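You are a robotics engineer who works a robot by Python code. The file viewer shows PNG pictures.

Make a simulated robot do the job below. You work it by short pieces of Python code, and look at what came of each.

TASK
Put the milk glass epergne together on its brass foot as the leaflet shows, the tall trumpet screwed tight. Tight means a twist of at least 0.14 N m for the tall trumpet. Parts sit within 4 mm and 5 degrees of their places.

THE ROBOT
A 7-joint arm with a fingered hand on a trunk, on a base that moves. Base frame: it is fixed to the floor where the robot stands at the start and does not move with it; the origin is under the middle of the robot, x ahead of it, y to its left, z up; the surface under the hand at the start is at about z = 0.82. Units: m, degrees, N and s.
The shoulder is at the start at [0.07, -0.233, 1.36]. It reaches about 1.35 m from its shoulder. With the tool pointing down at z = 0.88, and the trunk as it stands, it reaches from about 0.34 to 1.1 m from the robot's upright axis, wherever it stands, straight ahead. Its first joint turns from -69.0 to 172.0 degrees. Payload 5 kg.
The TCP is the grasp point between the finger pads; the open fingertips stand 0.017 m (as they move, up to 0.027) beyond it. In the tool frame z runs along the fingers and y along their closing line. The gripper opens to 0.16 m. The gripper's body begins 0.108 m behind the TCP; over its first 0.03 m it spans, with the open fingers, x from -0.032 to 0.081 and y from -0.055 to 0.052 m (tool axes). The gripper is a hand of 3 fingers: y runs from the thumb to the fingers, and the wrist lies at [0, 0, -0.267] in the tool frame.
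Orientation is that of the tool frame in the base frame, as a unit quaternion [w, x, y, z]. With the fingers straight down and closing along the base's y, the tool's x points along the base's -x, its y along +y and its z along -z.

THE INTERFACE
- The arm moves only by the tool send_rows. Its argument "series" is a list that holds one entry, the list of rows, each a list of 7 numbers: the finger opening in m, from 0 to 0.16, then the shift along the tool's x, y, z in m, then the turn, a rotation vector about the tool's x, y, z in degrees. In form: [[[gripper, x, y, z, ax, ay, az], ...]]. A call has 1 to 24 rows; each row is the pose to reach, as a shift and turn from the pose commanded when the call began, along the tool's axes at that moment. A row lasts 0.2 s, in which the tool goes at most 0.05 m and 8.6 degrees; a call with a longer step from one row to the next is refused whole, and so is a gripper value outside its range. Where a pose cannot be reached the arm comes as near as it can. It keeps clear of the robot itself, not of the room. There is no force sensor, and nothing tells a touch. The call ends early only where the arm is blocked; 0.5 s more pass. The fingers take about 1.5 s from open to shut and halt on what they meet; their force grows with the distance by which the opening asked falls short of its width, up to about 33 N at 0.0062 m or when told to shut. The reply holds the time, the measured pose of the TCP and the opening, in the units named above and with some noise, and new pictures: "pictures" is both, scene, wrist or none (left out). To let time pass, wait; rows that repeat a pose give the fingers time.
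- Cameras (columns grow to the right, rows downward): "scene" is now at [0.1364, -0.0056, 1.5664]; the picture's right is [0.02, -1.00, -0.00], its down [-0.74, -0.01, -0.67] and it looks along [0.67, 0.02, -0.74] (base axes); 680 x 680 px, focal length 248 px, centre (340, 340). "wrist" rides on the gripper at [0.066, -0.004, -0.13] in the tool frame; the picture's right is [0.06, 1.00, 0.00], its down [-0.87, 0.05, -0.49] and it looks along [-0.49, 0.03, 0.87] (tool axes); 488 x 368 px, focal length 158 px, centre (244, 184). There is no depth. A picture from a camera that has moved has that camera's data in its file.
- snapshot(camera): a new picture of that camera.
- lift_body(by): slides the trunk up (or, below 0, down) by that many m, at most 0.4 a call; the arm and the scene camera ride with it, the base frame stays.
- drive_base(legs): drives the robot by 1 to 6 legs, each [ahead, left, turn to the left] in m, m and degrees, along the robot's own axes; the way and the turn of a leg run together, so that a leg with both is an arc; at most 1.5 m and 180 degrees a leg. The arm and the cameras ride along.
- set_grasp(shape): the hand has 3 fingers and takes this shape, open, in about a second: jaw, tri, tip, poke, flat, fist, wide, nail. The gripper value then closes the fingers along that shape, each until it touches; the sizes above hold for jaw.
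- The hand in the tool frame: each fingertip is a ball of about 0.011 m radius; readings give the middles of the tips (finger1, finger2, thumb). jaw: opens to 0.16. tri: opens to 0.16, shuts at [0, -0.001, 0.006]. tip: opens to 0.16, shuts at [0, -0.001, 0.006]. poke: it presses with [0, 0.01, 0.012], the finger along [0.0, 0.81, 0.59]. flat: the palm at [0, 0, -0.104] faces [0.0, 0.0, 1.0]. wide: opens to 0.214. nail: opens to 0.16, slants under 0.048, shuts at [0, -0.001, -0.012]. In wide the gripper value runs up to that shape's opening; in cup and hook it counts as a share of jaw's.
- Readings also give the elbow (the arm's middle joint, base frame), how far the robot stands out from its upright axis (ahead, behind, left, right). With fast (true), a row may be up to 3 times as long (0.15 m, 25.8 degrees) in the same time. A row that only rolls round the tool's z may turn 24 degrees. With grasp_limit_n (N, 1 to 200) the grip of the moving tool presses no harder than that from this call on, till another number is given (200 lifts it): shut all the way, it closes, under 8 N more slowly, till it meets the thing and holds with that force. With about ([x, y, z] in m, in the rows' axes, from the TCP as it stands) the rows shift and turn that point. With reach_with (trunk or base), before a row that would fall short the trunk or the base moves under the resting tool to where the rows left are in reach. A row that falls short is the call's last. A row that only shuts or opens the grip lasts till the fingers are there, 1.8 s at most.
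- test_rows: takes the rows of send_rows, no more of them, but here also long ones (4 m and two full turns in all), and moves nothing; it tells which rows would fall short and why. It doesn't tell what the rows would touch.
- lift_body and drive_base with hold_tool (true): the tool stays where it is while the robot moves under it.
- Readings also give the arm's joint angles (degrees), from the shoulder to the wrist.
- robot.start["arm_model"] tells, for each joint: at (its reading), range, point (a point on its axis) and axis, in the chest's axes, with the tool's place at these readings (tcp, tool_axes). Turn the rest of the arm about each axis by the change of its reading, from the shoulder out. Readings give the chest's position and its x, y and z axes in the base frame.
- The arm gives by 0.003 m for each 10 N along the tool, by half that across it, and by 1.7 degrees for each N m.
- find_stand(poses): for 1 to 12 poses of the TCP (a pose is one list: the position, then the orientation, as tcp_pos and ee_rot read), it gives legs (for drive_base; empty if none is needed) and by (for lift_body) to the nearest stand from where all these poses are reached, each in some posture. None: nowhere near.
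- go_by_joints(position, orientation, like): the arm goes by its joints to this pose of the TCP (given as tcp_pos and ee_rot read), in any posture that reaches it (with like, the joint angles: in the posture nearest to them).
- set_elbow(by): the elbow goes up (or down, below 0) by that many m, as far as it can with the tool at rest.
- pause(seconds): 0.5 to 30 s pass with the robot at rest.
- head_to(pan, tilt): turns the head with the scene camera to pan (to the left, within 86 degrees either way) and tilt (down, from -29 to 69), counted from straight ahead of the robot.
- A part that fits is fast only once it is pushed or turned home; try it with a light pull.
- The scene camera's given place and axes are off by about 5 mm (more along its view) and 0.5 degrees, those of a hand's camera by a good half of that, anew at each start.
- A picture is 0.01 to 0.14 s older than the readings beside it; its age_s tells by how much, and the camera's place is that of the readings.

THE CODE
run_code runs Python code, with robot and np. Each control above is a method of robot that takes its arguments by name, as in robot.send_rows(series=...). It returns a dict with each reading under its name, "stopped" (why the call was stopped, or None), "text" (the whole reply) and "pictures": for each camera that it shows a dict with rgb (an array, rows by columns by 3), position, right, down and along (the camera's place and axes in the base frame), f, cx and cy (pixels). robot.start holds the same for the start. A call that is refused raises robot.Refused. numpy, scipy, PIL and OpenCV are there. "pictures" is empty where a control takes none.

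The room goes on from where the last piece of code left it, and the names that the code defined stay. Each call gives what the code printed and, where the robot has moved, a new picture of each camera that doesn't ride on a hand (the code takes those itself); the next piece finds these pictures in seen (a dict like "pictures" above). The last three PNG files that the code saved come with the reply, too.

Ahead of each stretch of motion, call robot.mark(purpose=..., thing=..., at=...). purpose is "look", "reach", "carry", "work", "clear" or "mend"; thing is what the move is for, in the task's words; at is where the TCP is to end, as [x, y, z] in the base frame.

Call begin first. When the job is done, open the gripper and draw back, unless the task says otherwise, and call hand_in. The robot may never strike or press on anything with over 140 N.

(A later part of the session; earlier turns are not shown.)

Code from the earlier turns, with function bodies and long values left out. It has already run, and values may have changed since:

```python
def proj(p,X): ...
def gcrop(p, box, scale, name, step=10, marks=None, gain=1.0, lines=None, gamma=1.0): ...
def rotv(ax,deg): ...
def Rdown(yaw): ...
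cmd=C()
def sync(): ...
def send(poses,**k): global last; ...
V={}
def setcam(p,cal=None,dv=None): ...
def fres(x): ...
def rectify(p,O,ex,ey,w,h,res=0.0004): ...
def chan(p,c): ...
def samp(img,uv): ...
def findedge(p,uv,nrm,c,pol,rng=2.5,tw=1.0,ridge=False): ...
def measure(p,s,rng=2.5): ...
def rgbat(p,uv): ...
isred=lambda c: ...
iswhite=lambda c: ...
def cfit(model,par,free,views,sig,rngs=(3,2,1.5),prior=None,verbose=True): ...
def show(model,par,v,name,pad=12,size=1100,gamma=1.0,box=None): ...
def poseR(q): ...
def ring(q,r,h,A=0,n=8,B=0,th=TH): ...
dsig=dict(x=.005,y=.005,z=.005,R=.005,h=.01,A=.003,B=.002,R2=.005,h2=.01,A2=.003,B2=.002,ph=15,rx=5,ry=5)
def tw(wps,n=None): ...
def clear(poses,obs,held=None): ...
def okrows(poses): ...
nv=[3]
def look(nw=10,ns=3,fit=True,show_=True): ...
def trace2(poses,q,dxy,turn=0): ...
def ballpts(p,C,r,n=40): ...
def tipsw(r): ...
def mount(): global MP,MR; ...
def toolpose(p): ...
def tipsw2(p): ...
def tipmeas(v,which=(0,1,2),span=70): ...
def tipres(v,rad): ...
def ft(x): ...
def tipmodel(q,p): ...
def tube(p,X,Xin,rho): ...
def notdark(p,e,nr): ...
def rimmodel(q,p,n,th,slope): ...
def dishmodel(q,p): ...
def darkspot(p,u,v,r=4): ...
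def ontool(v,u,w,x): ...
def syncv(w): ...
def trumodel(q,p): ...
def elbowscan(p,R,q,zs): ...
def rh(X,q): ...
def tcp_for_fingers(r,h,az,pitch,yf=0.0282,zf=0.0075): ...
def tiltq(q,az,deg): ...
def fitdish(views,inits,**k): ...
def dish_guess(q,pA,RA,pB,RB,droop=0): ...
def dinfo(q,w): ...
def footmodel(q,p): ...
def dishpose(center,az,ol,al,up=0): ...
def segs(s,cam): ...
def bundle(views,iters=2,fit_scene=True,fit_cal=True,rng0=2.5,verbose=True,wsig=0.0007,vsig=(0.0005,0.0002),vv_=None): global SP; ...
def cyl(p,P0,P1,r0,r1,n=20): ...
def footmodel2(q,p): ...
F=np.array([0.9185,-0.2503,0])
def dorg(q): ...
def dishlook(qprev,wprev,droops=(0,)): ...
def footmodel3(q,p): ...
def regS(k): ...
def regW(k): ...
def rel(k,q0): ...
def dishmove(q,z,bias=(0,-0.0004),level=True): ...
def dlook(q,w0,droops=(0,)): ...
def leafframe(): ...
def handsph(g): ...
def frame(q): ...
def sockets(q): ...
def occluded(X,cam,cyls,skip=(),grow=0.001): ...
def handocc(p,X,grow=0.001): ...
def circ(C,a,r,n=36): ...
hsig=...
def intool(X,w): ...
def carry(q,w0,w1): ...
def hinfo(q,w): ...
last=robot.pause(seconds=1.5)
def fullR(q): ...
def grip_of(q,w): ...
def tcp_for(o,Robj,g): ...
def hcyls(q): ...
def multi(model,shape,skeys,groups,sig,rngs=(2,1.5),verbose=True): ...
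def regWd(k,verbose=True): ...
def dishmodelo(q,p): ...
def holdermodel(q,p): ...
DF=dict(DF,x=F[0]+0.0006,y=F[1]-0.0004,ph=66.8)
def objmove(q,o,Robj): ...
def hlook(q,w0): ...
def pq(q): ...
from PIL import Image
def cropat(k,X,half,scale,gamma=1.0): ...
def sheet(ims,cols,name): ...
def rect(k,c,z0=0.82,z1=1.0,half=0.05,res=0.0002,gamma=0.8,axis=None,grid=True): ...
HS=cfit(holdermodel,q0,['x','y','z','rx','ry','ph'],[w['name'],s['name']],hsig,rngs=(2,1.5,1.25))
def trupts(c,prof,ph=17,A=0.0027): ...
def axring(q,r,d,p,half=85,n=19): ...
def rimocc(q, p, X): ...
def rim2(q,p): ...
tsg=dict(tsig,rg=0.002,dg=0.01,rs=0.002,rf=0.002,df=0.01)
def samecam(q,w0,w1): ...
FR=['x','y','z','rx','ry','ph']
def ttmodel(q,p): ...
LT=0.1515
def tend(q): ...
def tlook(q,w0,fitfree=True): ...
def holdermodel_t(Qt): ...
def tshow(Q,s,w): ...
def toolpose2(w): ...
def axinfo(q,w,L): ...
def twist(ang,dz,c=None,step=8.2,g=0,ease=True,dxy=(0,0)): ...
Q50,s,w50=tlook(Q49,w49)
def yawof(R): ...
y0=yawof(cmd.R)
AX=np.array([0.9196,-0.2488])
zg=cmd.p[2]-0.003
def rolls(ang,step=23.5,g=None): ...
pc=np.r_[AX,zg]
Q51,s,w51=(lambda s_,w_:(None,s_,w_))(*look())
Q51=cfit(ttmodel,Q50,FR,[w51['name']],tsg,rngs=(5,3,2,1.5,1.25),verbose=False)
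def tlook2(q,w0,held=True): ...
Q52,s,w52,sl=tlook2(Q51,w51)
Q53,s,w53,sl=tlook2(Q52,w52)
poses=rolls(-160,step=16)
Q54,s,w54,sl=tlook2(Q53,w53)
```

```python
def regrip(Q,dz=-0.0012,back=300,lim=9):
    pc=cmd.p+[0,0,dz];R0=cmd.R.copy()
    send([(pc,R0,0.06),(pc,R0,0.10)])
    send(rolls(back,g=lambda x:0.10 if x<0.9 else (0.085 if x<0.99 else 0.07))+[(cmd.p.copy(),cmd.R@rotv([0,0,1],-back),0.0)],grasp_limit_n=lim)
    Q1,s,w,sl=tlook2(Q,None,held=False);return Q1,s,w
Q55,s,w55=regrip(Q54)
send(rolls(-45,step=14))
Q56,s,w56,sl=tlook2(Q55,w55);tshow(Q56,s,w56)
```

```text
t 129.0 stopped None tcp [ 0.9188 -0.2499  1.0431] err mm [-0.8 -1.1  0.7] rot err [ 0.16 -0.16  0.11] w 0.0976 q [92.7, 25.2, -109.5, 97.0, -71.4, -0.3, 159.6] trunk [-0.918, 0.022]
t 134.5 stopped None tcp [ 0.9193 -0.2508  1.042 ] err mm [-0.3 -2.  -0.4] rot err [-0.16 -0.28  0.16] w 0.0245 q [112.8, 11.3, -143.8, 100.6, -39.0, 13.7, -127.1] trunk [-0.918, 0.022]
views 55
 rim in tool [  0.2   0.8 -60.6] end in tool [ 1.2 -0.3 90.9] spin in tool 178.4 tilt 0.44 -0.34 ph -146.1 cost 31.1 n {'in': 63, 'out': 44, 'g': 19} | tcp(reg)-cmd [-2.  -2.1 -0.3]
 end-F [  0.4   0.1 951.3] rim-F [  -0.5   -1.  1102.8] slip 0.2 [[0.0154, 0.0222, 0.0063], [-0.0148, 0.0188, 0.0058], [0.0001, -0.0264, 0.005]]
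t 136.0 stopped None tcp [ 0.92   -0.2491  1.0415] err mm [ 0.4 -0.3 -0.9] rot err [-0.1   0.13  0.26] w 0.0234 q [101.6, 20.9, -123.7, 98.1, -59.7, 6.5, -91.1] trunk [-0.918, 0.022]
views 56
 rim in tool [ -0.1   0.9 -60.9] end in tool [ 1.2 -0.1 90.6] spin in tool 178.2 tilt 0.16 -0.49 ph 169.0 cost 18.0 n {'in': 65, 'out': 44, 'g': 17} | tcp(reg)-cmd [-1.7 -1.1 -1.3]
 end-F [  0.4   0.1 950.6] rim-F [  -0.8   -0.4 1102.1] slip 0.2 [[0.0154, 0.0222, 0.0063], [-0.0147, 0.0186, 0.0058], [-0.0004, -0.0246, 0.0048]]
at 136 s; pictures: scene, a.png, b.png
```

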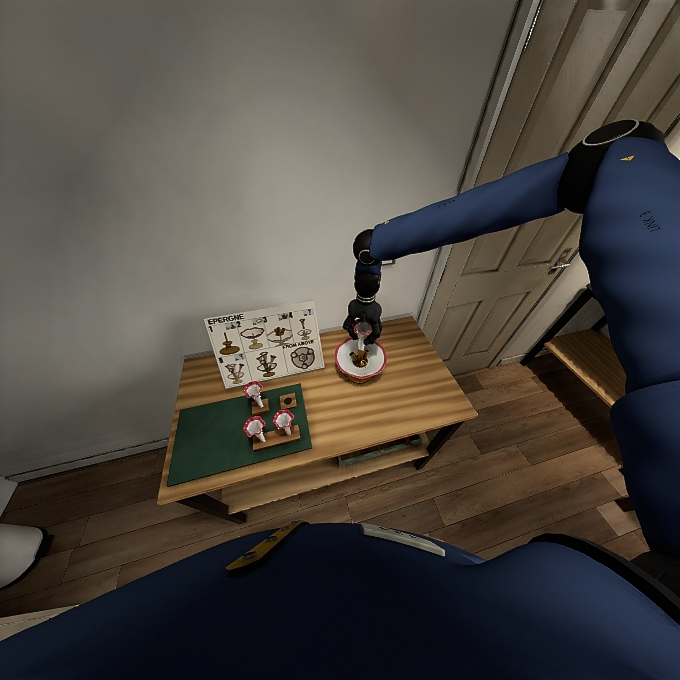

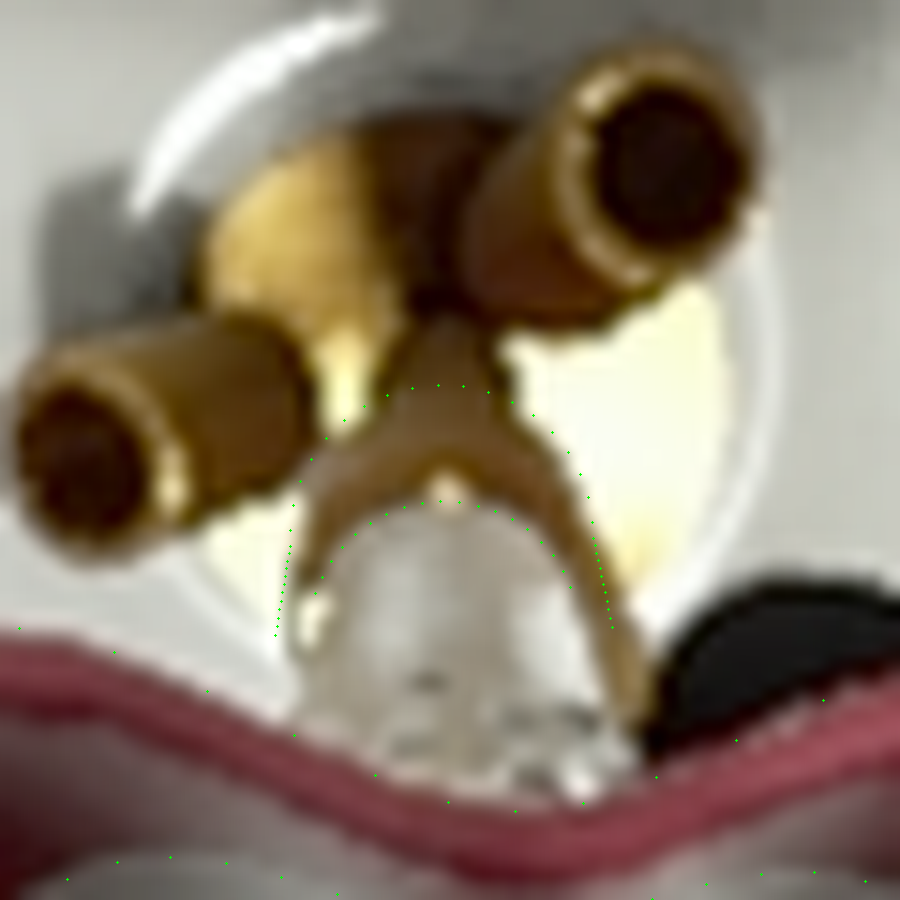

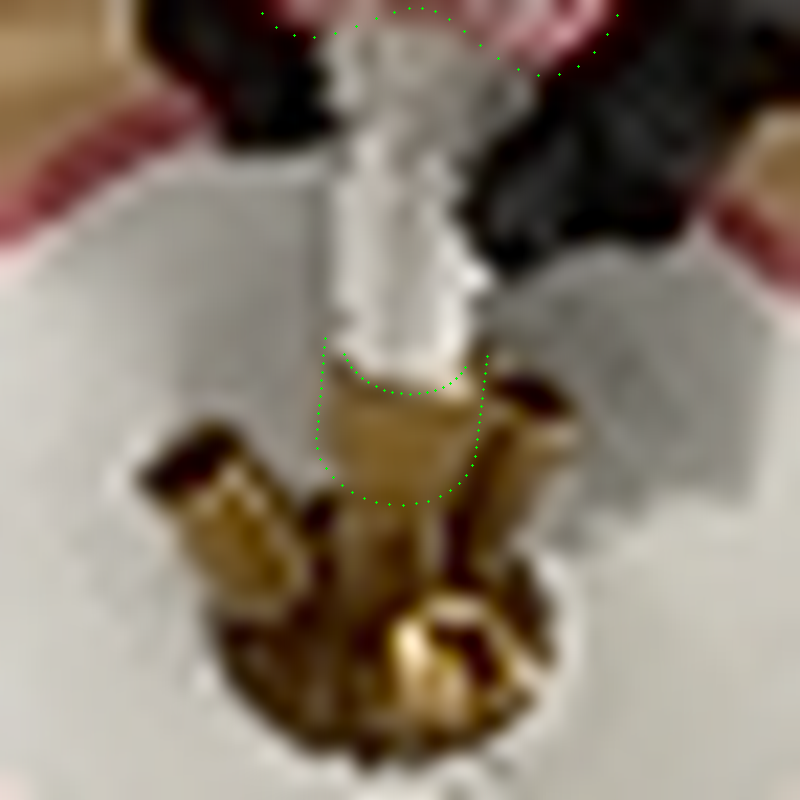

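```python
Q,w=Q56,w56
for a in (105,150):
    send(rolls(-a,step=16))
    Q,s,w,sl=tlook2(Q,w)
    if abs(sl)>5: print('SLIP');break
tshow(Q,s,w)
```

```text
t 138.0 stopped None tcp [ 0.9212 -0.2489  1.0409] err mm [ 1.6 -0.1 -1.5] rot err [-0.16  0.04 -0.15] w 0.0229 q [92.3, 24.7, -110.0, 96.3, -71.1, -0.3, 9.6] trunk [-0.918, 0.022]
views 57
 rim in tool [ -0.3  -0.1 -60.3] end in tool [ 0.3  0.3 91.2] spin in tool 178.0 tilt -0.41 0.27 ph 64.0 cost 37.6 n {'in': 66, 'out': 63, 'g': 19} | tcp(reg)-cmd [-0.5 -0.8 -0.9]
 end-F [  0.1   0.1 950.3] rim-F [   0.8    1.2 1101.8] slip 0.2 [[0.0147, 0.0206, 0.0063], [-0.0147, 0.0186, 0.0058], [-0.0004, -0.0267, 0.0046]]
t 140.6 stopped None tcp [ 0.9199 -0.2503  1.0402] err mm [ 0.3 -1.5 -2.2] rot err [ 0.08 -0.08 -0.06] w 0.0235 q [84.9, 26.6, -98.9, 95.4, -79.3, -6.1, 156.9] trunk [-0.927, 0.013]
views 58
 rim in tool [ -0.3   1.1 -60.7] end in tool [ 0.2  0.5 90.8] spin in tool 177.5 tilt 0.38 0.11 ph -85.4 cost 22.5 n {'in': 63, 'out': 43, 'g': 19} | tcp(reg)-cmd [-1.7 -2.5 -1.6]
 end-F [  0.2  -0.5 950. ] rim-F [   0.4   -1.5 1101.5] slip 0.5 [[0.0147, 0.0206, 0.0063], [-0.0155, 0.0188, 0.0063], [-0.0002, -0.0248, 0.0055]]
at 141 s; pictures: scene, a.png, b.png
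```

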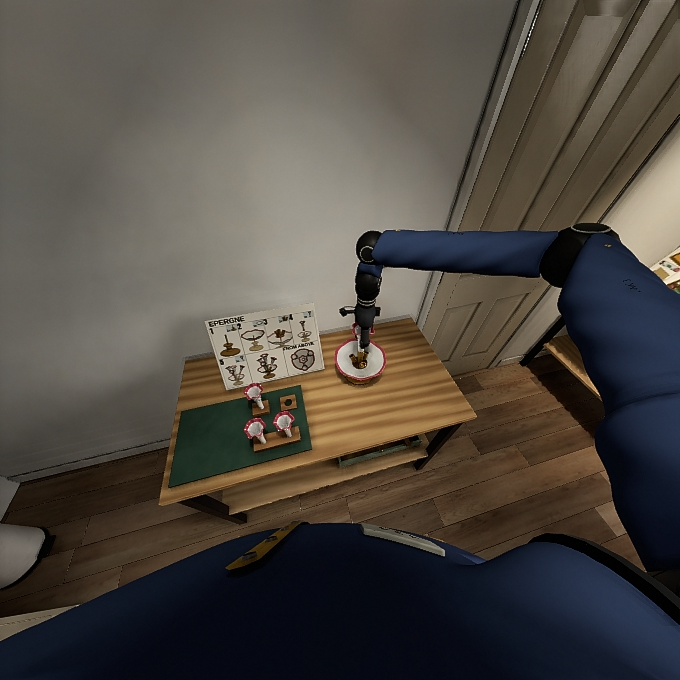

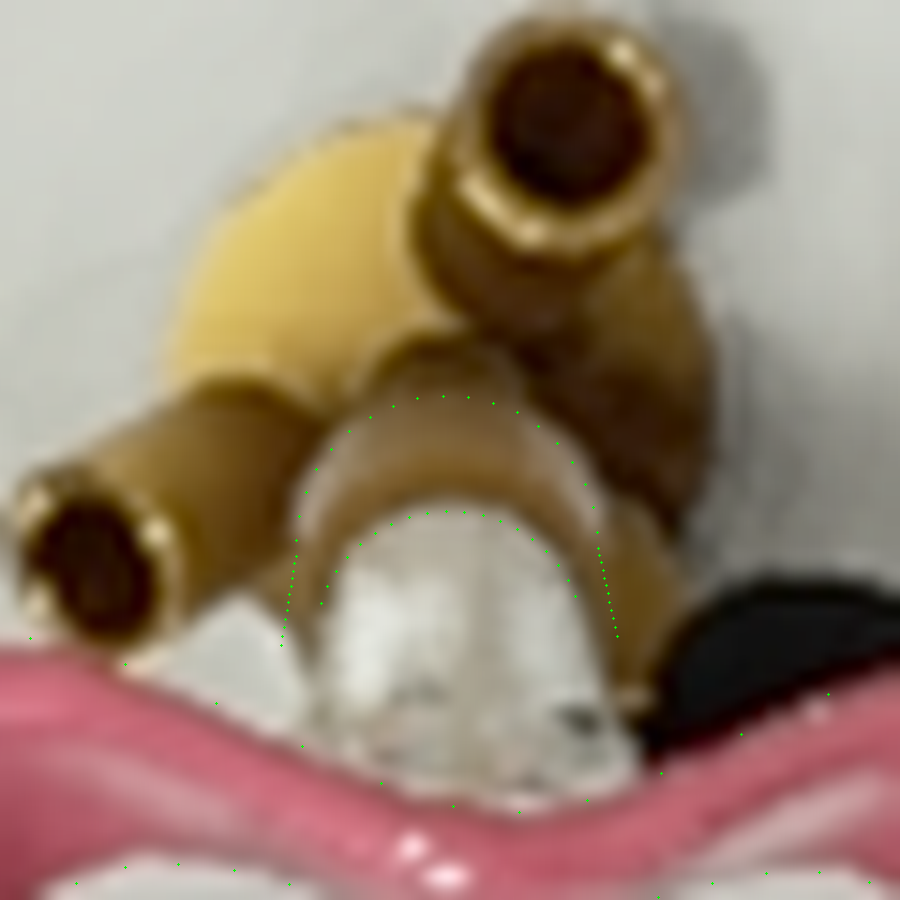

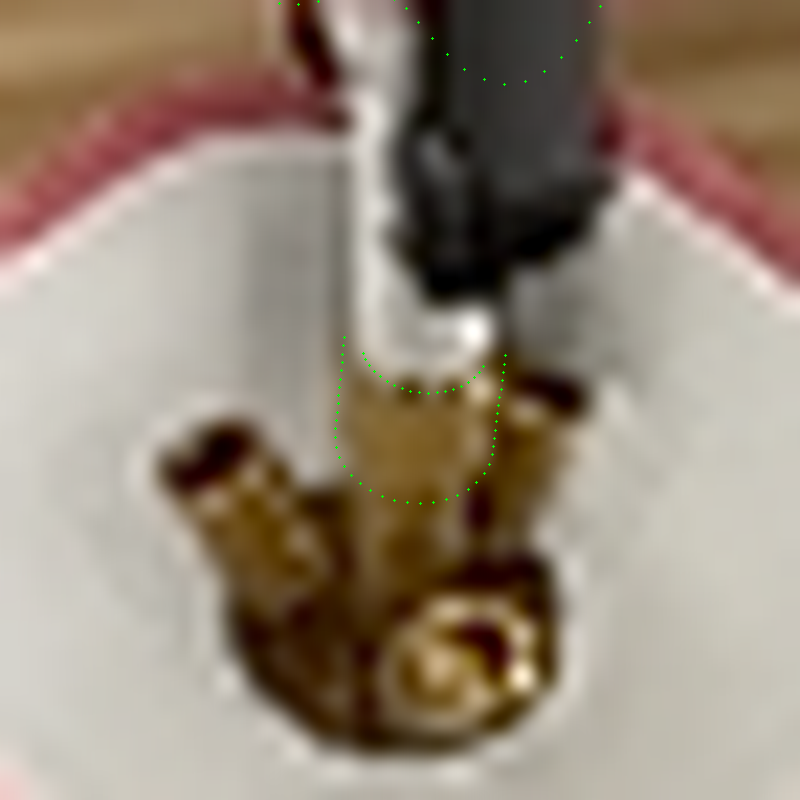

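```python
def stroke(Q,parts=(150,150),dz=-0.0011):
    Q,s,w=regrip(Q,dz)
    for a in parts:
        send(rolls(-a,step=16))
        Q,s,w,sl=tlook2(Q,w)
        if abs(sl)>4 or Q['_cost']>48: print('SLIP');break
    tshow(Q,s,w);return Q,s,w
Q,s,w=stroke(Q)
```

```text
t 142.1 stopped None tcp [ 0.9195 -0.2502  1.0398] err mm [-0.1 -1.4 -1.5] rot err [0.16 0.   0.27] w 0.098 q [85.9, 26.3, -100.6, 95.3, -77.9, -5.3, 156.8] trunk [-0.93, 0.01]
t 147.9 stopped None tcp [ 0.9203 -0.2499  1.0401] err mm [ 0.7 -1.1 -1.2] rot err [0.   0.   0.27] w 0.026 q [109.0, 14.5, -138.2, 99.3, -45.1, 11.6, -130.3] trunk [-0.93, 0.01]
views 59
 rim in tool [ -0.9  -0.1 -60.6] end in tool [ 0.5 -0.7 90.9] spin in tool 117.3 tilt 0.59 -0.28 ph -85.1 cost 28.3 n {'in': 64, 'out': 43, 'g': 19} | tcp(reg)-cmd [-0.8 -2.1 -0.2]
 end-F [  0.3   0.5 950.2] rim-F [  -0.5   -1.1 1101.7] slip 0.3 [[0.0143, 0.021, 0.006], [-0.0152, 0.0196, 0.0061], [0.0006, -0.0272, 0.0038]]
t 150.6 stopped None tcp [ 0.9206 -0.2496  1.0392] err mm [ 1.  -0.8 -2.1] rot err [0.2  0.12 0.16] w 0.0242 q [93.4, 24.4, -112.0, 96.5, -69.2, 0.7, 9.8] trunk [-0.93, 0.01]
views 60
 rim in tool [ -1.4  -1.1 -60.1] end in tool [-0.5 -1.5 91.4] spin in tool 113.6 tilt -0.26 0.15 ph 128.7 cost 33.8 n {'in': 64, 'out': 61, 'g': 19} | tcp(reg)-cmd [-2.3 -1.1 -0.8]
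 end-F [  0.2   0.4 949.2] rim-F [   0.6    1.  1100.7] slip 3.7 [[0.0153, 0.0188, 0.0064], [-0.0147, 0.0182, 0.0055], [0.0002, -0.0276, 0.005]]
t 153.2 stopped None tcp [ 0.9193 -0.2494  1.0395] err mm [-0.3 -0.6 -1.8] rot err [-0.16 -0.   -0.06] w 0.0264 q [89.6, 25.4, -106.2, 95.9, -74.0, -2.4, 158.6] trunk [-0.93, 0.01]
views 61
 rim in tool [ -2.2   0.4 -60.8] end in tool [-1.2  0.1 90.7] spin in tool 111.1 tilt 0.2 0.23 ph -19.1 cost 25.6 n {'in': 63, 'out': 36, 'g': 19} | tcp(reg)-cmd [-1.  -0.5 -1.6]
 end-F [  0.1  -0.5 949. ] rim-F [   0.7   -1.  1100.5] slip 2.5 [[0.0153, 0.0199, 0.0063], [-0.0157, 0.0196, 0.0063], [0.0007, -0.0258, 0.0036]]
at 153 s; pictures: scene, a.png, b.png
```

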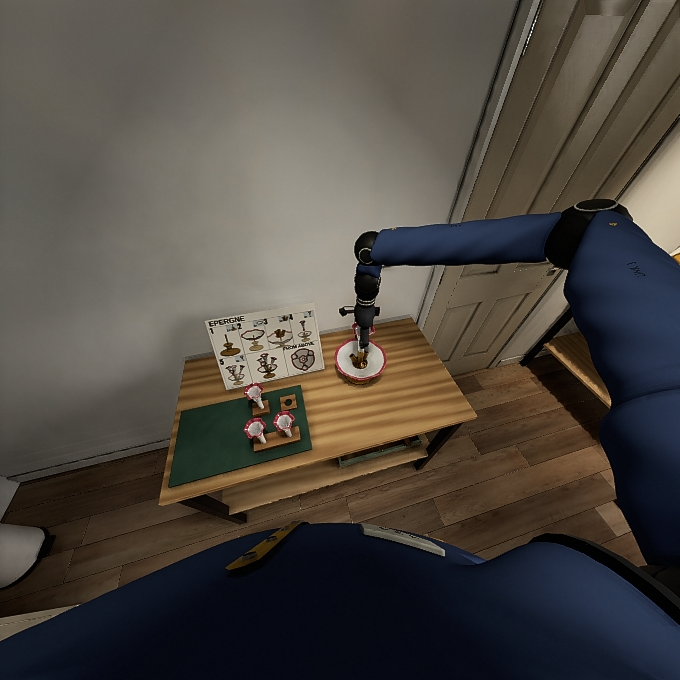

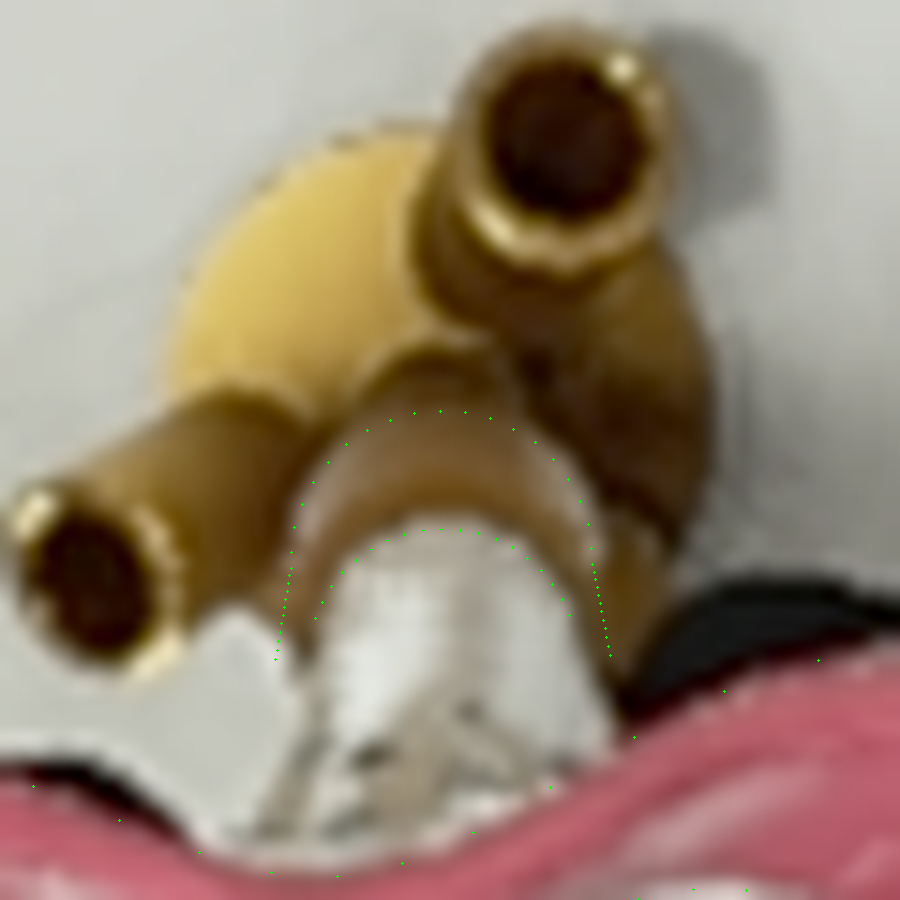

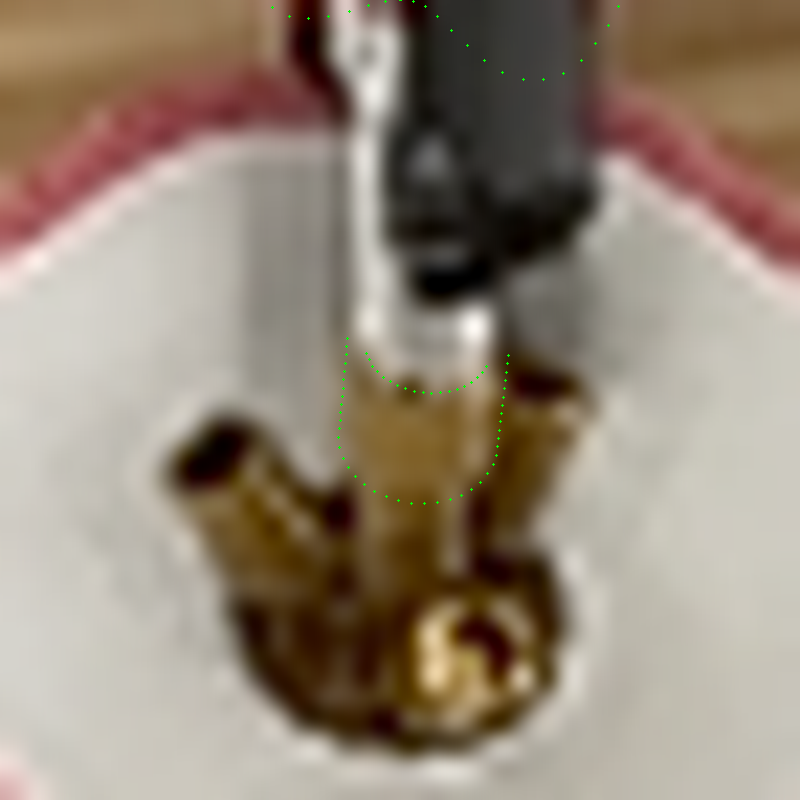

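```python
def stroke(Q,parts=(150,150),dz=-0.0011,back=300):
    Q,s,w=regrip(Q,dz,back)
    for a in parts:
        send(rolls(-a,step=16))
        Q,s,w,sl=tlook2(Q,w)
        if abs(sl)>5 or Q['_cost']>48: print('SLIP');break
    tshow(Q,s,w);return Q,s,w
Q,s,w=stroke(Q,(100,105,104),dz=-0.0013,back=309)
```

```text
t 154.9 stopped None tcp [ 0.9186 -0.2502  1.0393] err mm [-1.  -1.4 -0.7] rot err [-0.08  0.08  0.27] w 0.0991 q [89.6, 25.5, -106.2, 96.0, -73.9, -2.4, 158.3] trunk [-0.93, 0.01]
t 160.6 stopped None tcp [ 0.9198 -0.2497  1.0386] err mm [ 0.2 -0.9 -1.4] rot err [-0.21 -0.08  0.11] w 0.0233 q [111.5, 11.1, -143.7, 99.7, -39.0, 13.3, -136.3] trunk [-0.93, 0.01]
views 62
 rim in tool [ -1.2   0.9 -61.4] end in tool [-0.   0.2 90.1] spin in tool 60.0 tilt 0.24 -0.25 ph -18.8 cost 29.9 n {'in': 61, 'out': 44, 'g': 19} | tcp(reg)-cmd [-1.1 -1.  -0.9]
 end-F [  0.2  -0.1 949.1] rim-F [  -0.4   -0.7 1100.6] slip 0.2 [[0.0149, 0.0215, 0.0068], [-0.0151, 0.0194, 0.0075], [0.0004, -0.0264, 0.0046]]
t 162.7 stopped None tcp [ 0.9202 -0.2496  1.0383] err mm [ 0.6 -0.8 -1.7] rot err [-0.24  0.27  0.28] w 0.0241 q [96.5, 23.2, -116.3, 97.0, -66.2, 3.0, -47.8] trunk [-0.93, 0.01]
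views 63
 rim in tool [ -0.9   0.3 -61.5] end in tool [-0.2 -0.9 89.9] spin in tool 59.4 tilt -0.38 -0.33 ph -118.2 cost 35.1 n {'in': 55, 'out': 53, 'g': 19} | tcp(reg)-cmd [-1.3 -1.4 -1.2]
 end-F [  0.2   0.1 948.9] rim-F [  -0.7    1.1 1100.4] slip 0.6 [[0.0155, 0.0189, 0.0067], [-0.015, 0.0191, 0.0064], [0.0004, -0.0264, 0.0046]]
t 164.8 stopped None tcp [ 0.9198 -0.2499  1.038 ] err mm [ 0.2 -1.1 -2. ] rot err [-0.03  0.23  0.1 ] w 0.024 q [91.7, 24.8, -110.2, 96.0, -70.5, -0.6, 55.0] trunk [-0.923, 0.017]
views 64
 rim in tool [ -2.1   0.3 -61.2] end in tool [-1.1  0.3 90.3] spin in tool 54.7 tilt -0.08 0.62 ph 141.5 cost 27.0 n {'in': 53, 'out': 45, 'g': 19} | tcp(reg)-cmd [-1.5 -2.1 -2. ]
 end-F [  0.1   0.1 947.7] rim-F [   1.8    0.3 1099.2] slip 4.7 [[0.0155, 0.0189, 0.0067], [-0.0152, 0.0196, 0.0046], [-0.0001, -0.0259, 0.0042]]
t 166.8 stopped None tcp [ 0.9229 -0.2483  1.0405] err mm [3.3 0.5 0.5] rot err [-0.64 -0.34  0.27] w 0.0205 q [88.8, 25.3, -105.5, 95.4, -74.5, -3.4, 157.9] trunk [-0.934, 0.006]
views 65
Traceback (most recent call last):
  File "code116", line 6, in stroke
    Q,s,w,sl=tlook2(Q,w)
             ~~~~~~^^^^^
  File "code111", line 5, in tlook2
    q1=cfit(ttmodel,q0,FR,[w['name']],tsg,rngs=(4,3,2,1.5,1.25),verbose=False);axinfo(q1,w,LT)
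  File "code23", line 31, in cfit
    r=least_squares(f,np.zeros(len(free)),max_nfev=25);par,det=f(r.x,True)
  File "code23", line 30, in f
    return np.r_[np.concatenate(o),x*0.3,pr]
                 ~~~~~~~~~~~~~~^^^
ValueError: need at least one array to concatenate
at 167 s; pictures: scene
```

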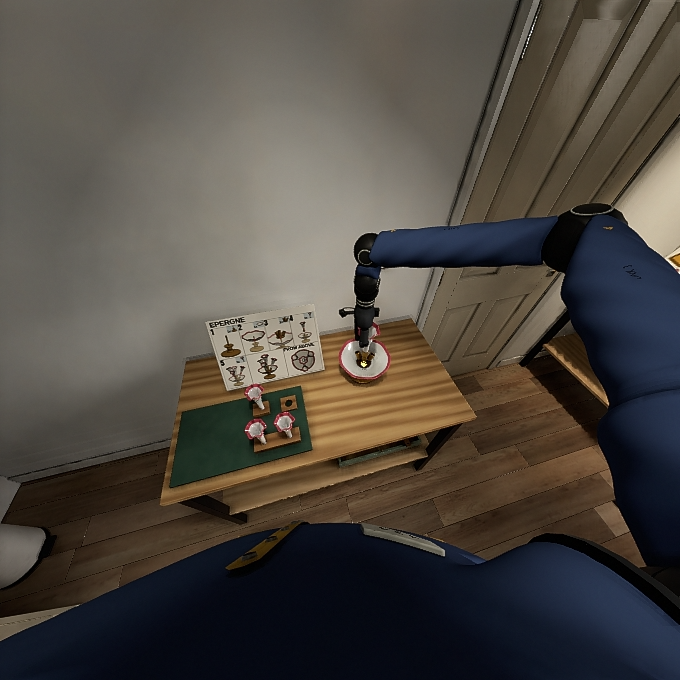

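```python
print(last['fingertips'])
gcrop(V['W65'],(0,0,488,368),2.5,'w.png',step=0,gamma=0.8)
gcrop(V['W64'],(0,0,488,368),2.5,'a.png',step=0,gamma=0.8)
ims=[]
for k in ['S61','S64','S65']:
    gcrop(V[k],(325,300,405,395),7,'tmp.png',step=0,gamma=0.8);ims.append(Image.open('tmp.png').copy())
sheet(ims,3,'b.png')
```

```text
[[0.0151, 0.0131, 0.0043], [-0.0151, 0.0247, 0.0063], [0.0005, -0.0191, 0.0023]]
at 167 s; pictures: a.png, tmp.png, b.png
```

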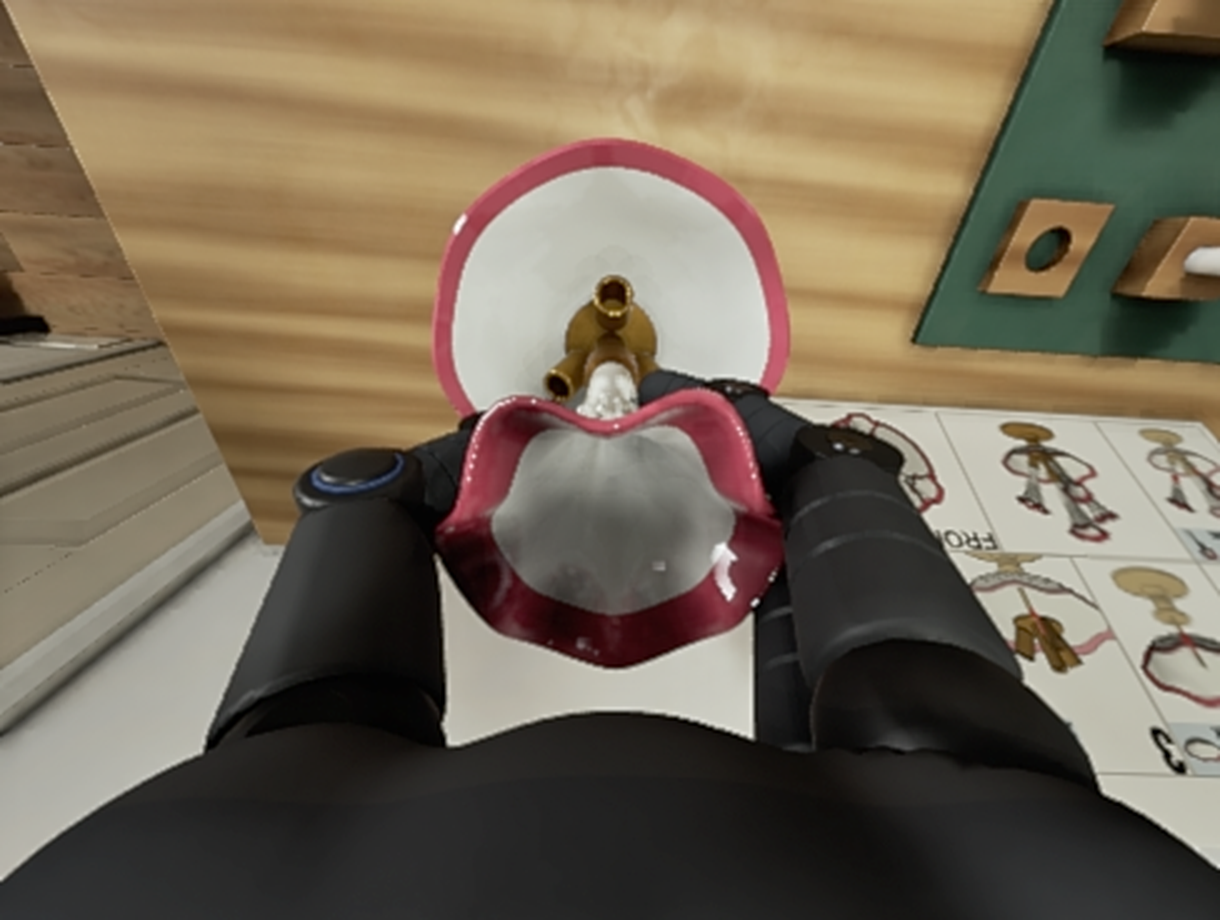

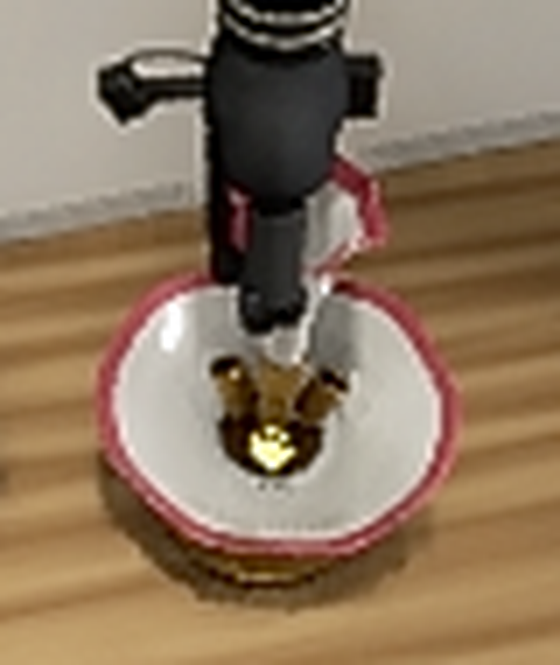

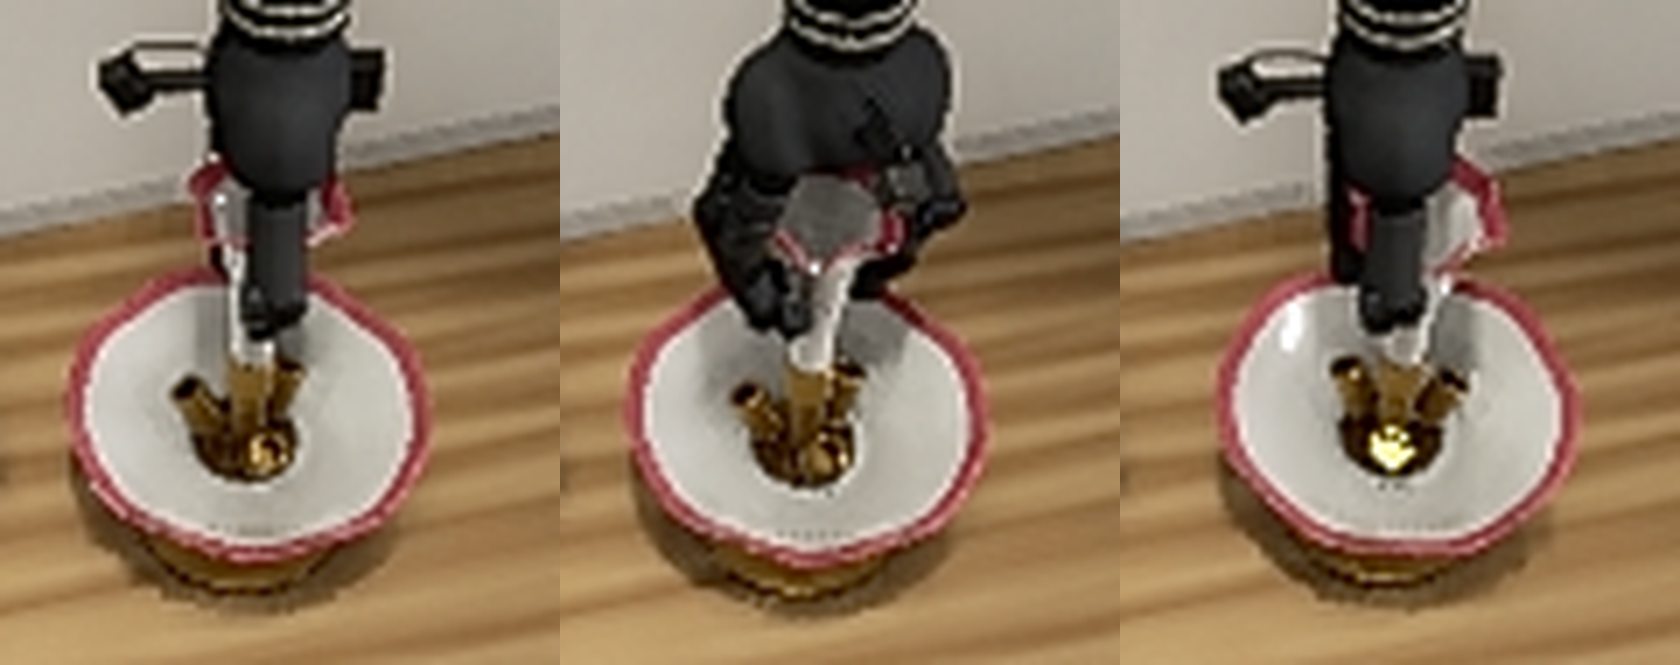

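```python
gcrop(V['W65'],(0,0,488,368),2.5,'w.png',step=0,gamma=0.8)
w=V['W65'];s=V['S65'];w['dv']=np.zeros(6);setcam(w)
best=[]
for ph in range(0,45,9):
    try:
        q=cfit(dishmodelo,dict(DF,y=DF['y']-0.015,ph=67-ph),['x','y','z','rx','ry','ph'],['W65','S65'],dsig,rngs=(5,3,2,1.5),verbose=False)
        n=sum(len(m[1]) for m in q['_ms'].values());best.append((q['_cost']/n,q));print(ph,round(q['_cost'],1),n,{k:round(float(q[k]),4) for k in FR})
    except Exception as e: print(ph,e)
D65=min(best,key=lambda b:b[0])[1]
show(dishmodelo,D65,'S65','a.png',size=900,pad=15)
pq(DF)
```

```text
0 37.7 376 {'x': 0.9281, 'y': -0.2671, 'z': 0.8884, 'rx': 0.763, 'ry': -2.5877, 'ph': 89.205}
9 37.7 376 {'x': 0.9281, 'y': -0.2671, 'z': 0.8884, 'rx': 0.7645, 'ry': -2.5871, 'ph': 44.2076}
18 37.7 376 {'x': 0.9281, 'y': -0.2671, 'z': 0.8884, 'rx': 0.7644, 'ry': -2.587, 'ph': 44.2077}
27 37.7 376 {'x': 0.9281, 'y': -0.2671, 'z': 0.8884, 'rx': 0.7645, 'ry': -2.5871, 'ph': 44.2076}
36 37.8 376 {'x': 0.9281, 'y': -0.2671, 'z': 0.8884, 'rx': 0.762, 'ry': -2.5879, 'ph': 44.2041}
{'x': 0.9191, 'y': -0.2507, 'z': 0.8856, 'R': 0.1048, 'h': 0.0436, 'A': 0.0036, 'B': 0.0002, 'R2': 0.0963, 'h2': 0.0408, 'A2': 0.0027, 'B2': 0.0, 'ph': 66.8, 'n': 8.0, 'rho': 0.0026, 'rx': 0.0, 'ry': 0.0}
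at 167 s; pictures: w.png, a.png
```

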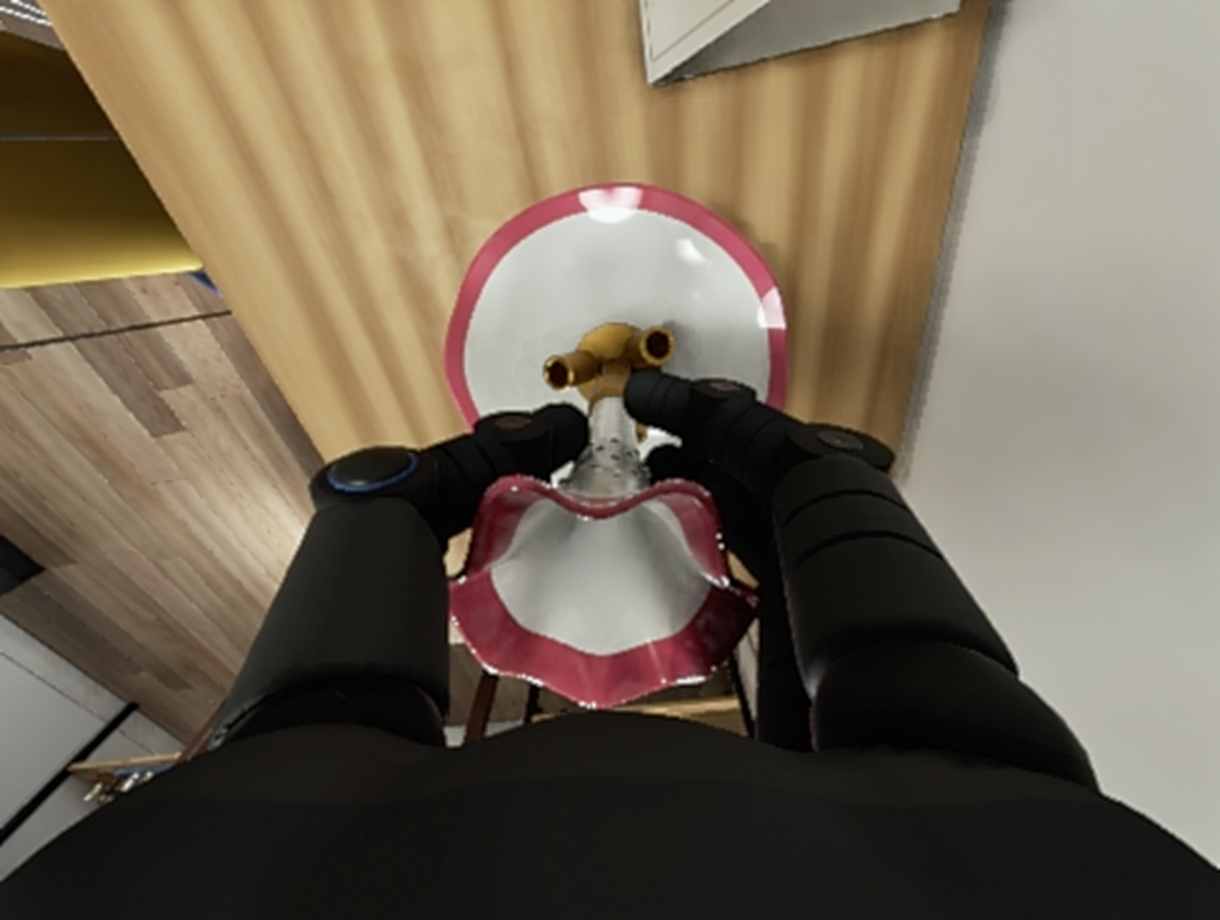

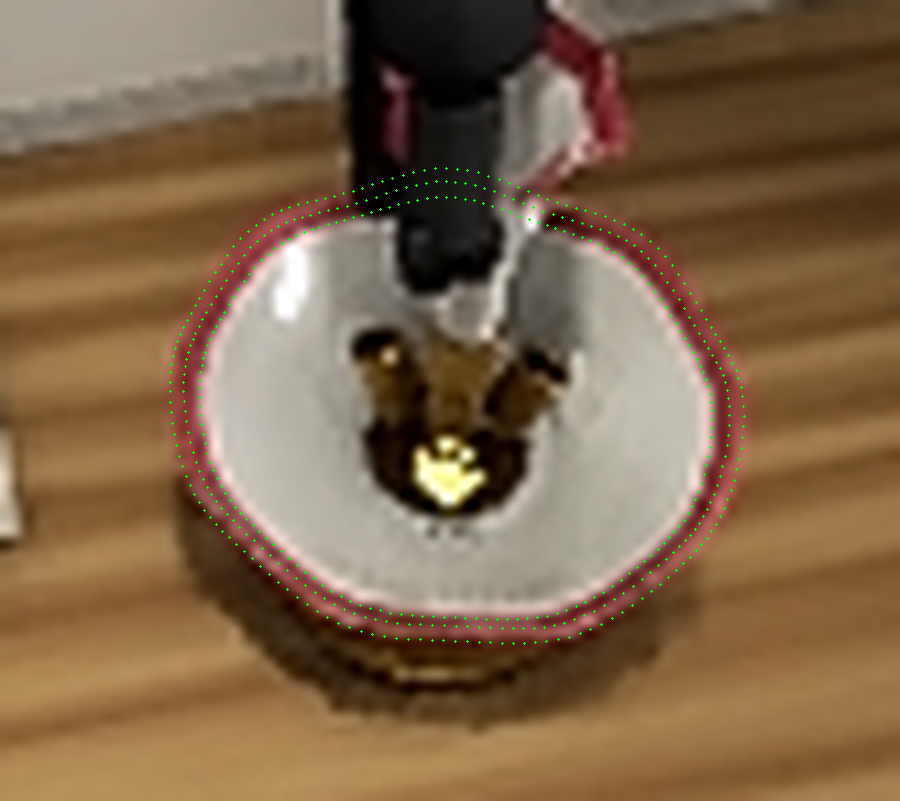

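```python
zA=poseR(D65)[:,2];oD=dorg(D65)
best=[]
for ph in range(0,60,10):
    c=oD+zA*(1.0985-0.8856)
    q0=dict(Q,x=c[0],y=c[1],z=c[2],rx=D65['rx'],ry=D65['ry'],ph=ph)
    try:
        q=cfit(ttmodel,q0,FR,['W65'],tsg,rngs=(7,5,3,2,1.5),verbose=False);n=sum(len(m[1]) for m in q['_ms'].values());best.append((q['_cost']/n-n*0.002,q));print(ph,round(q['_cost'],1),n,{k:round(float(q[k]),4) for k in FR})
    except Exception as e: print(ph,e)
Q65=min(best,key=lambda b:b[0])[1];axinfo(Q65,w,LT)
show(ttmodel,Q65,'W65','a.png',size=900,pad=15,gamma=0.7)
c=oD+zA*0.0095
H65=cfit(holdermodel_t(Q65),dict(HS,x=c[0],y=c[1],z=c[2],rx=D65['rx'],ry=D65['ry'],ph=53),['x','y','ph'],['W65','S65'],hsig,rngs=(3,2,1.5,1.25));pq(H65)
show(holdermodel,H65,'W65','b.png',size=800,pad=10,gamma=0.6)
for k in (61,62,63,64):
    hq=cfit(holdermodel_t(dict(Q,x=F[0],y=F[1],z=1.1)),dict(HS,rx=0,ry=0,z=0.8955),['x','y','ph'],['W%d'%k],hsig,rngs=(2,1.5,1.25),verbose=False);qd=regWd(k,False);print(k,'holder ph',hq['ph'],(dorg(hq)-F)*1000,'dish',qd['ph'],V['W%d'%k]['dv'][3:]*1000)
print('axis from dish',oD+zA*(1.0985-0.8856),dorg(Q65))
```

```text
0 21.0 113 {'x': 0.9193, 'y': -0.2706, 'z': 1.102, 'rx': 0.876, 'ry': -1.9901, 'ph': -24.6025}
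10 21.1 113 {'x': 0.9193, 'y': -0.2706, 'z': 1.102, 'rx': 0.8661, 'ry': -2.0139, 'ph': 35.3619}
20 20.9 113 {'x': 0.9193, 'y': -0.2706, 'z': 1.102, 'rx': 0.855, 'ry': -1.9914, 'ph': 35.4095}
30 21.0 113 {'x': 0.9193, 'y': -0.2706, 'z': 1.102, 'rx': 0.8678, 'ry': -1.9897, 'ph': 35.4052}
40 21.0 113 {'x': 0.9193, 'y': -0.2706, 'z': 1.102, 'rx': 0.8689, 'ry': -1.9912, 'ph': 35.4013}
50 21.0 113 {'x': 0.9193, 'y': -0.2706, 'z': 1.102, 'rx': 0.8766, 'ry': -1.9905, 'ph': 35.3965}
 rim in tool [-22.4  -2.2 -61.1] end in tool [-19.2   2.6  90.3] spin in tool 56.9 tilt 0.85 -1.99 ph 35.4 cost 20.9 n {'in': 68, 'out': 32, 'g': 13} | tcp(reg)-cmd [1.2 0.2 0.7]
x=0.9268(0.0002) y=-0.2662(0.0001) ph=51.2779(0.3094) cost 20.7
  W65/df:3 -0.37/0.07 W65/dn:9 0.27/0.22 W65/i0:27 -0.07/0.17 W65/o0:3 -0.41/0.13 W65/i1:10 0.11/0.38 W65/o1:11 0.07/0.46 W65/a1:7 0.91/0.06 W65/b1:8 0.20/0.31 W65/dB:7 0.04/0.18 S65/df:5 -0.03/0.19 S65/dn:24 0.17/0.12 S65/o0:14 -0.11/0.16 S65/a0:9 -0.01/0.23 S65/b0:8 0.61/0.04 S65/o1:2 1.00/0.01 S65/o2:15 0.02/0.29 S65/b2:8 0.32/0.11
{'x': 0.9268, 'y': -0.2662, 'z': 0.8979, 'ph': 51.2779, 'rx': 0.7645, 'ry': -2.5871, 'rd': 0.032, 'hd': 0.004, 'hc': 0.0515, 'rc': 0.0101, 'rb': 0.0043, 'rm': 0.0372, 'hm': 0.0354, 'tau': 30.0, 'ro': 0.0118, 'ri': 0.0086, 'rs': 0.0102}
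61 holder ph 77.21212181374042 [  0.1561  -0.7955 895.5   ] dish 67.6379362491121 [ 0.5507  0.7284 -1.0221]
62 holder ph 76.28021263645574 [ -0.2392  -0.616  895.5   ] dish 67.93717035007806 [1.5503 1.0491 0.4933]
63 holder ph 76.64332057848694 [ -0.3754  -0.6659 895.5   ] dish 66.84532316547616 [ 0.7992  0.6162 -0.948 ]
64 holder ph 76.93240891324635 [ -0.1614  -0.4048 895.5   ] dish 67.33318926125976 [-1.1638  0.7664 -0.2747]
axis from dish [ 0.9185 -0.27    1.1011] [ 0.9193 -0.2706  1.102 ]
at 167 s; pictures: a.png, b.png
```

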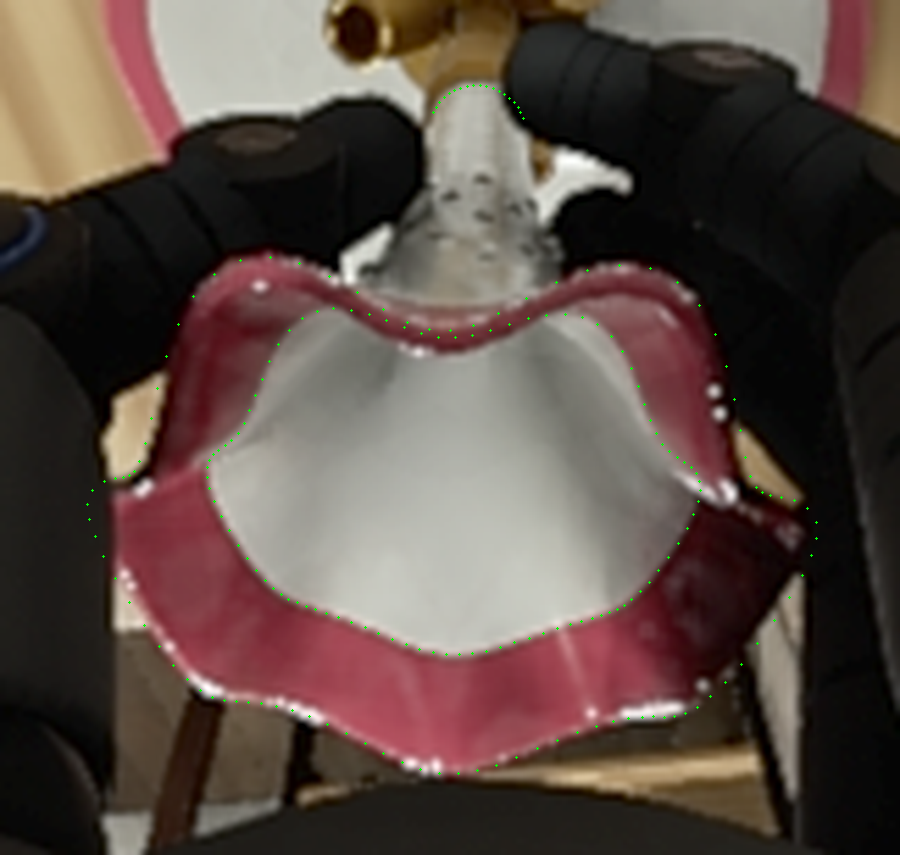

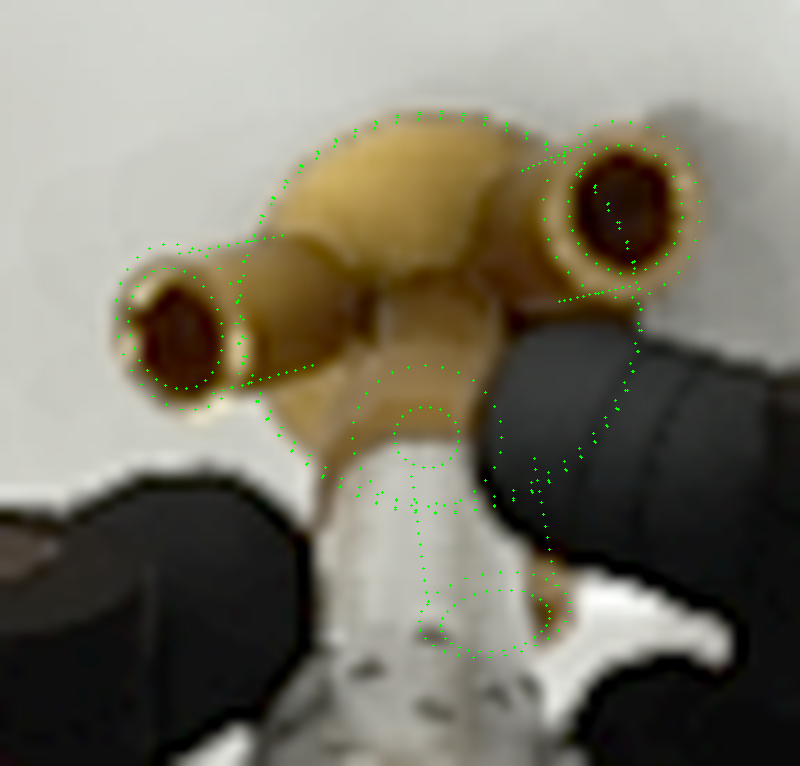

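```python
p0=cmd.p.copy();R0=cmd.R.copy()
d=np.array([0.0098,0.0025,-0.003])
robot.mark(purpose='mend',thing='brass foot',at=list(np.round(p0+d,3)))
poses=[(p0+d*x,R0,g) for x,g in ((0.08,0.022),(0.22,0.025),(0.4,0.027),(0.58,0.028),(0.75,0.029),(0.9,0.031),(1.0,0.036),(1.0,0.05),(1.0,0.075))]
send(poses)
s,w=look();regS(nv[0])
D66=cfit(dishmodelo,dict(D65,x=0.931,y=-0.266,z=0.8856,rx=0,ry=0),['x','y','z','rx','ry','ph'],[w['name'],s['name']],dsig,rngs=(5,3,2,1.5));pq(D66)
Q66=cfit(ttmodel,dict(Q65,x=D66['x'],y=D66['y'],z=1.099,rx=0,ry=0),FR,[w['name']],tsg,rngs=(6,4,3,2,1.5),verbose=False);axinfo(Q66,w,LT);pq({k:Q66[k] for k in FR})
u,v=proj(s,dorg(D66)+[0,0,0.07]);gcrop(s,(int(u-42),int(v-52),int(u+42),int(v+42)),10,'a.png',step=0,gamma=0.8)
```

```text
t 169.3 stopped None tcp [ 0.9296 -0.2477  1.0355] err mm [ 0.2 -1.4 -1.5] rot err [-0.32 -0.17  0.27] w 0.0744 q [88.4, 24.8, -105.5, 93.7, -74.3, -3.0, 156.8] trunk [-0.934, 0.006]
views 66
x=0.9310(0.0001) y=-0.2664(0.0002) z=0.8861(0.0003) rx=0.0455(0.2590) ry=-0.7488(0.2460) ph=43.1356(0.6791) cost 35.8
  W66/in:69 0.13/0.20 W66/out:37 -0.29/0.23 S66/in:131 -0.11/0.17 S66/out:126 0.12/0.22
{'x': 0.931, 'y': -0.2664, 'z': 0.8861, 'R': 0.1048, 'h': 0.0436, 'A': 0.0036, 'B': 0.0002, 'R2': 0.0963, 'h2': 0.0408, 'A2': 0.0027, 'B2': 0.0, 'ph': 43.1356, 'n': 8.0, 'rho': 0.0026, 'rx': 0.0455, 'ry': -0.7488}
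 rim in tool [-21.7   0.3 -63.6] end in tool [-19.9   0.1  87.9] spin in tool 57.3 tilt 0.47 0.06 ph 35.0 cost 23.6 n {'in': 70, 'out': 33, 'g': 19} | tcp(reg)-cmd [-0.5  0.5 -0.7]
{'x': 0.93, 'y': -0.2673, 'z': 1.1, 'rx': 0.4736, 'ry': 0.058, 'ph': 35.0011}
at 169 s; pictures: scene, w.png, a.png
```

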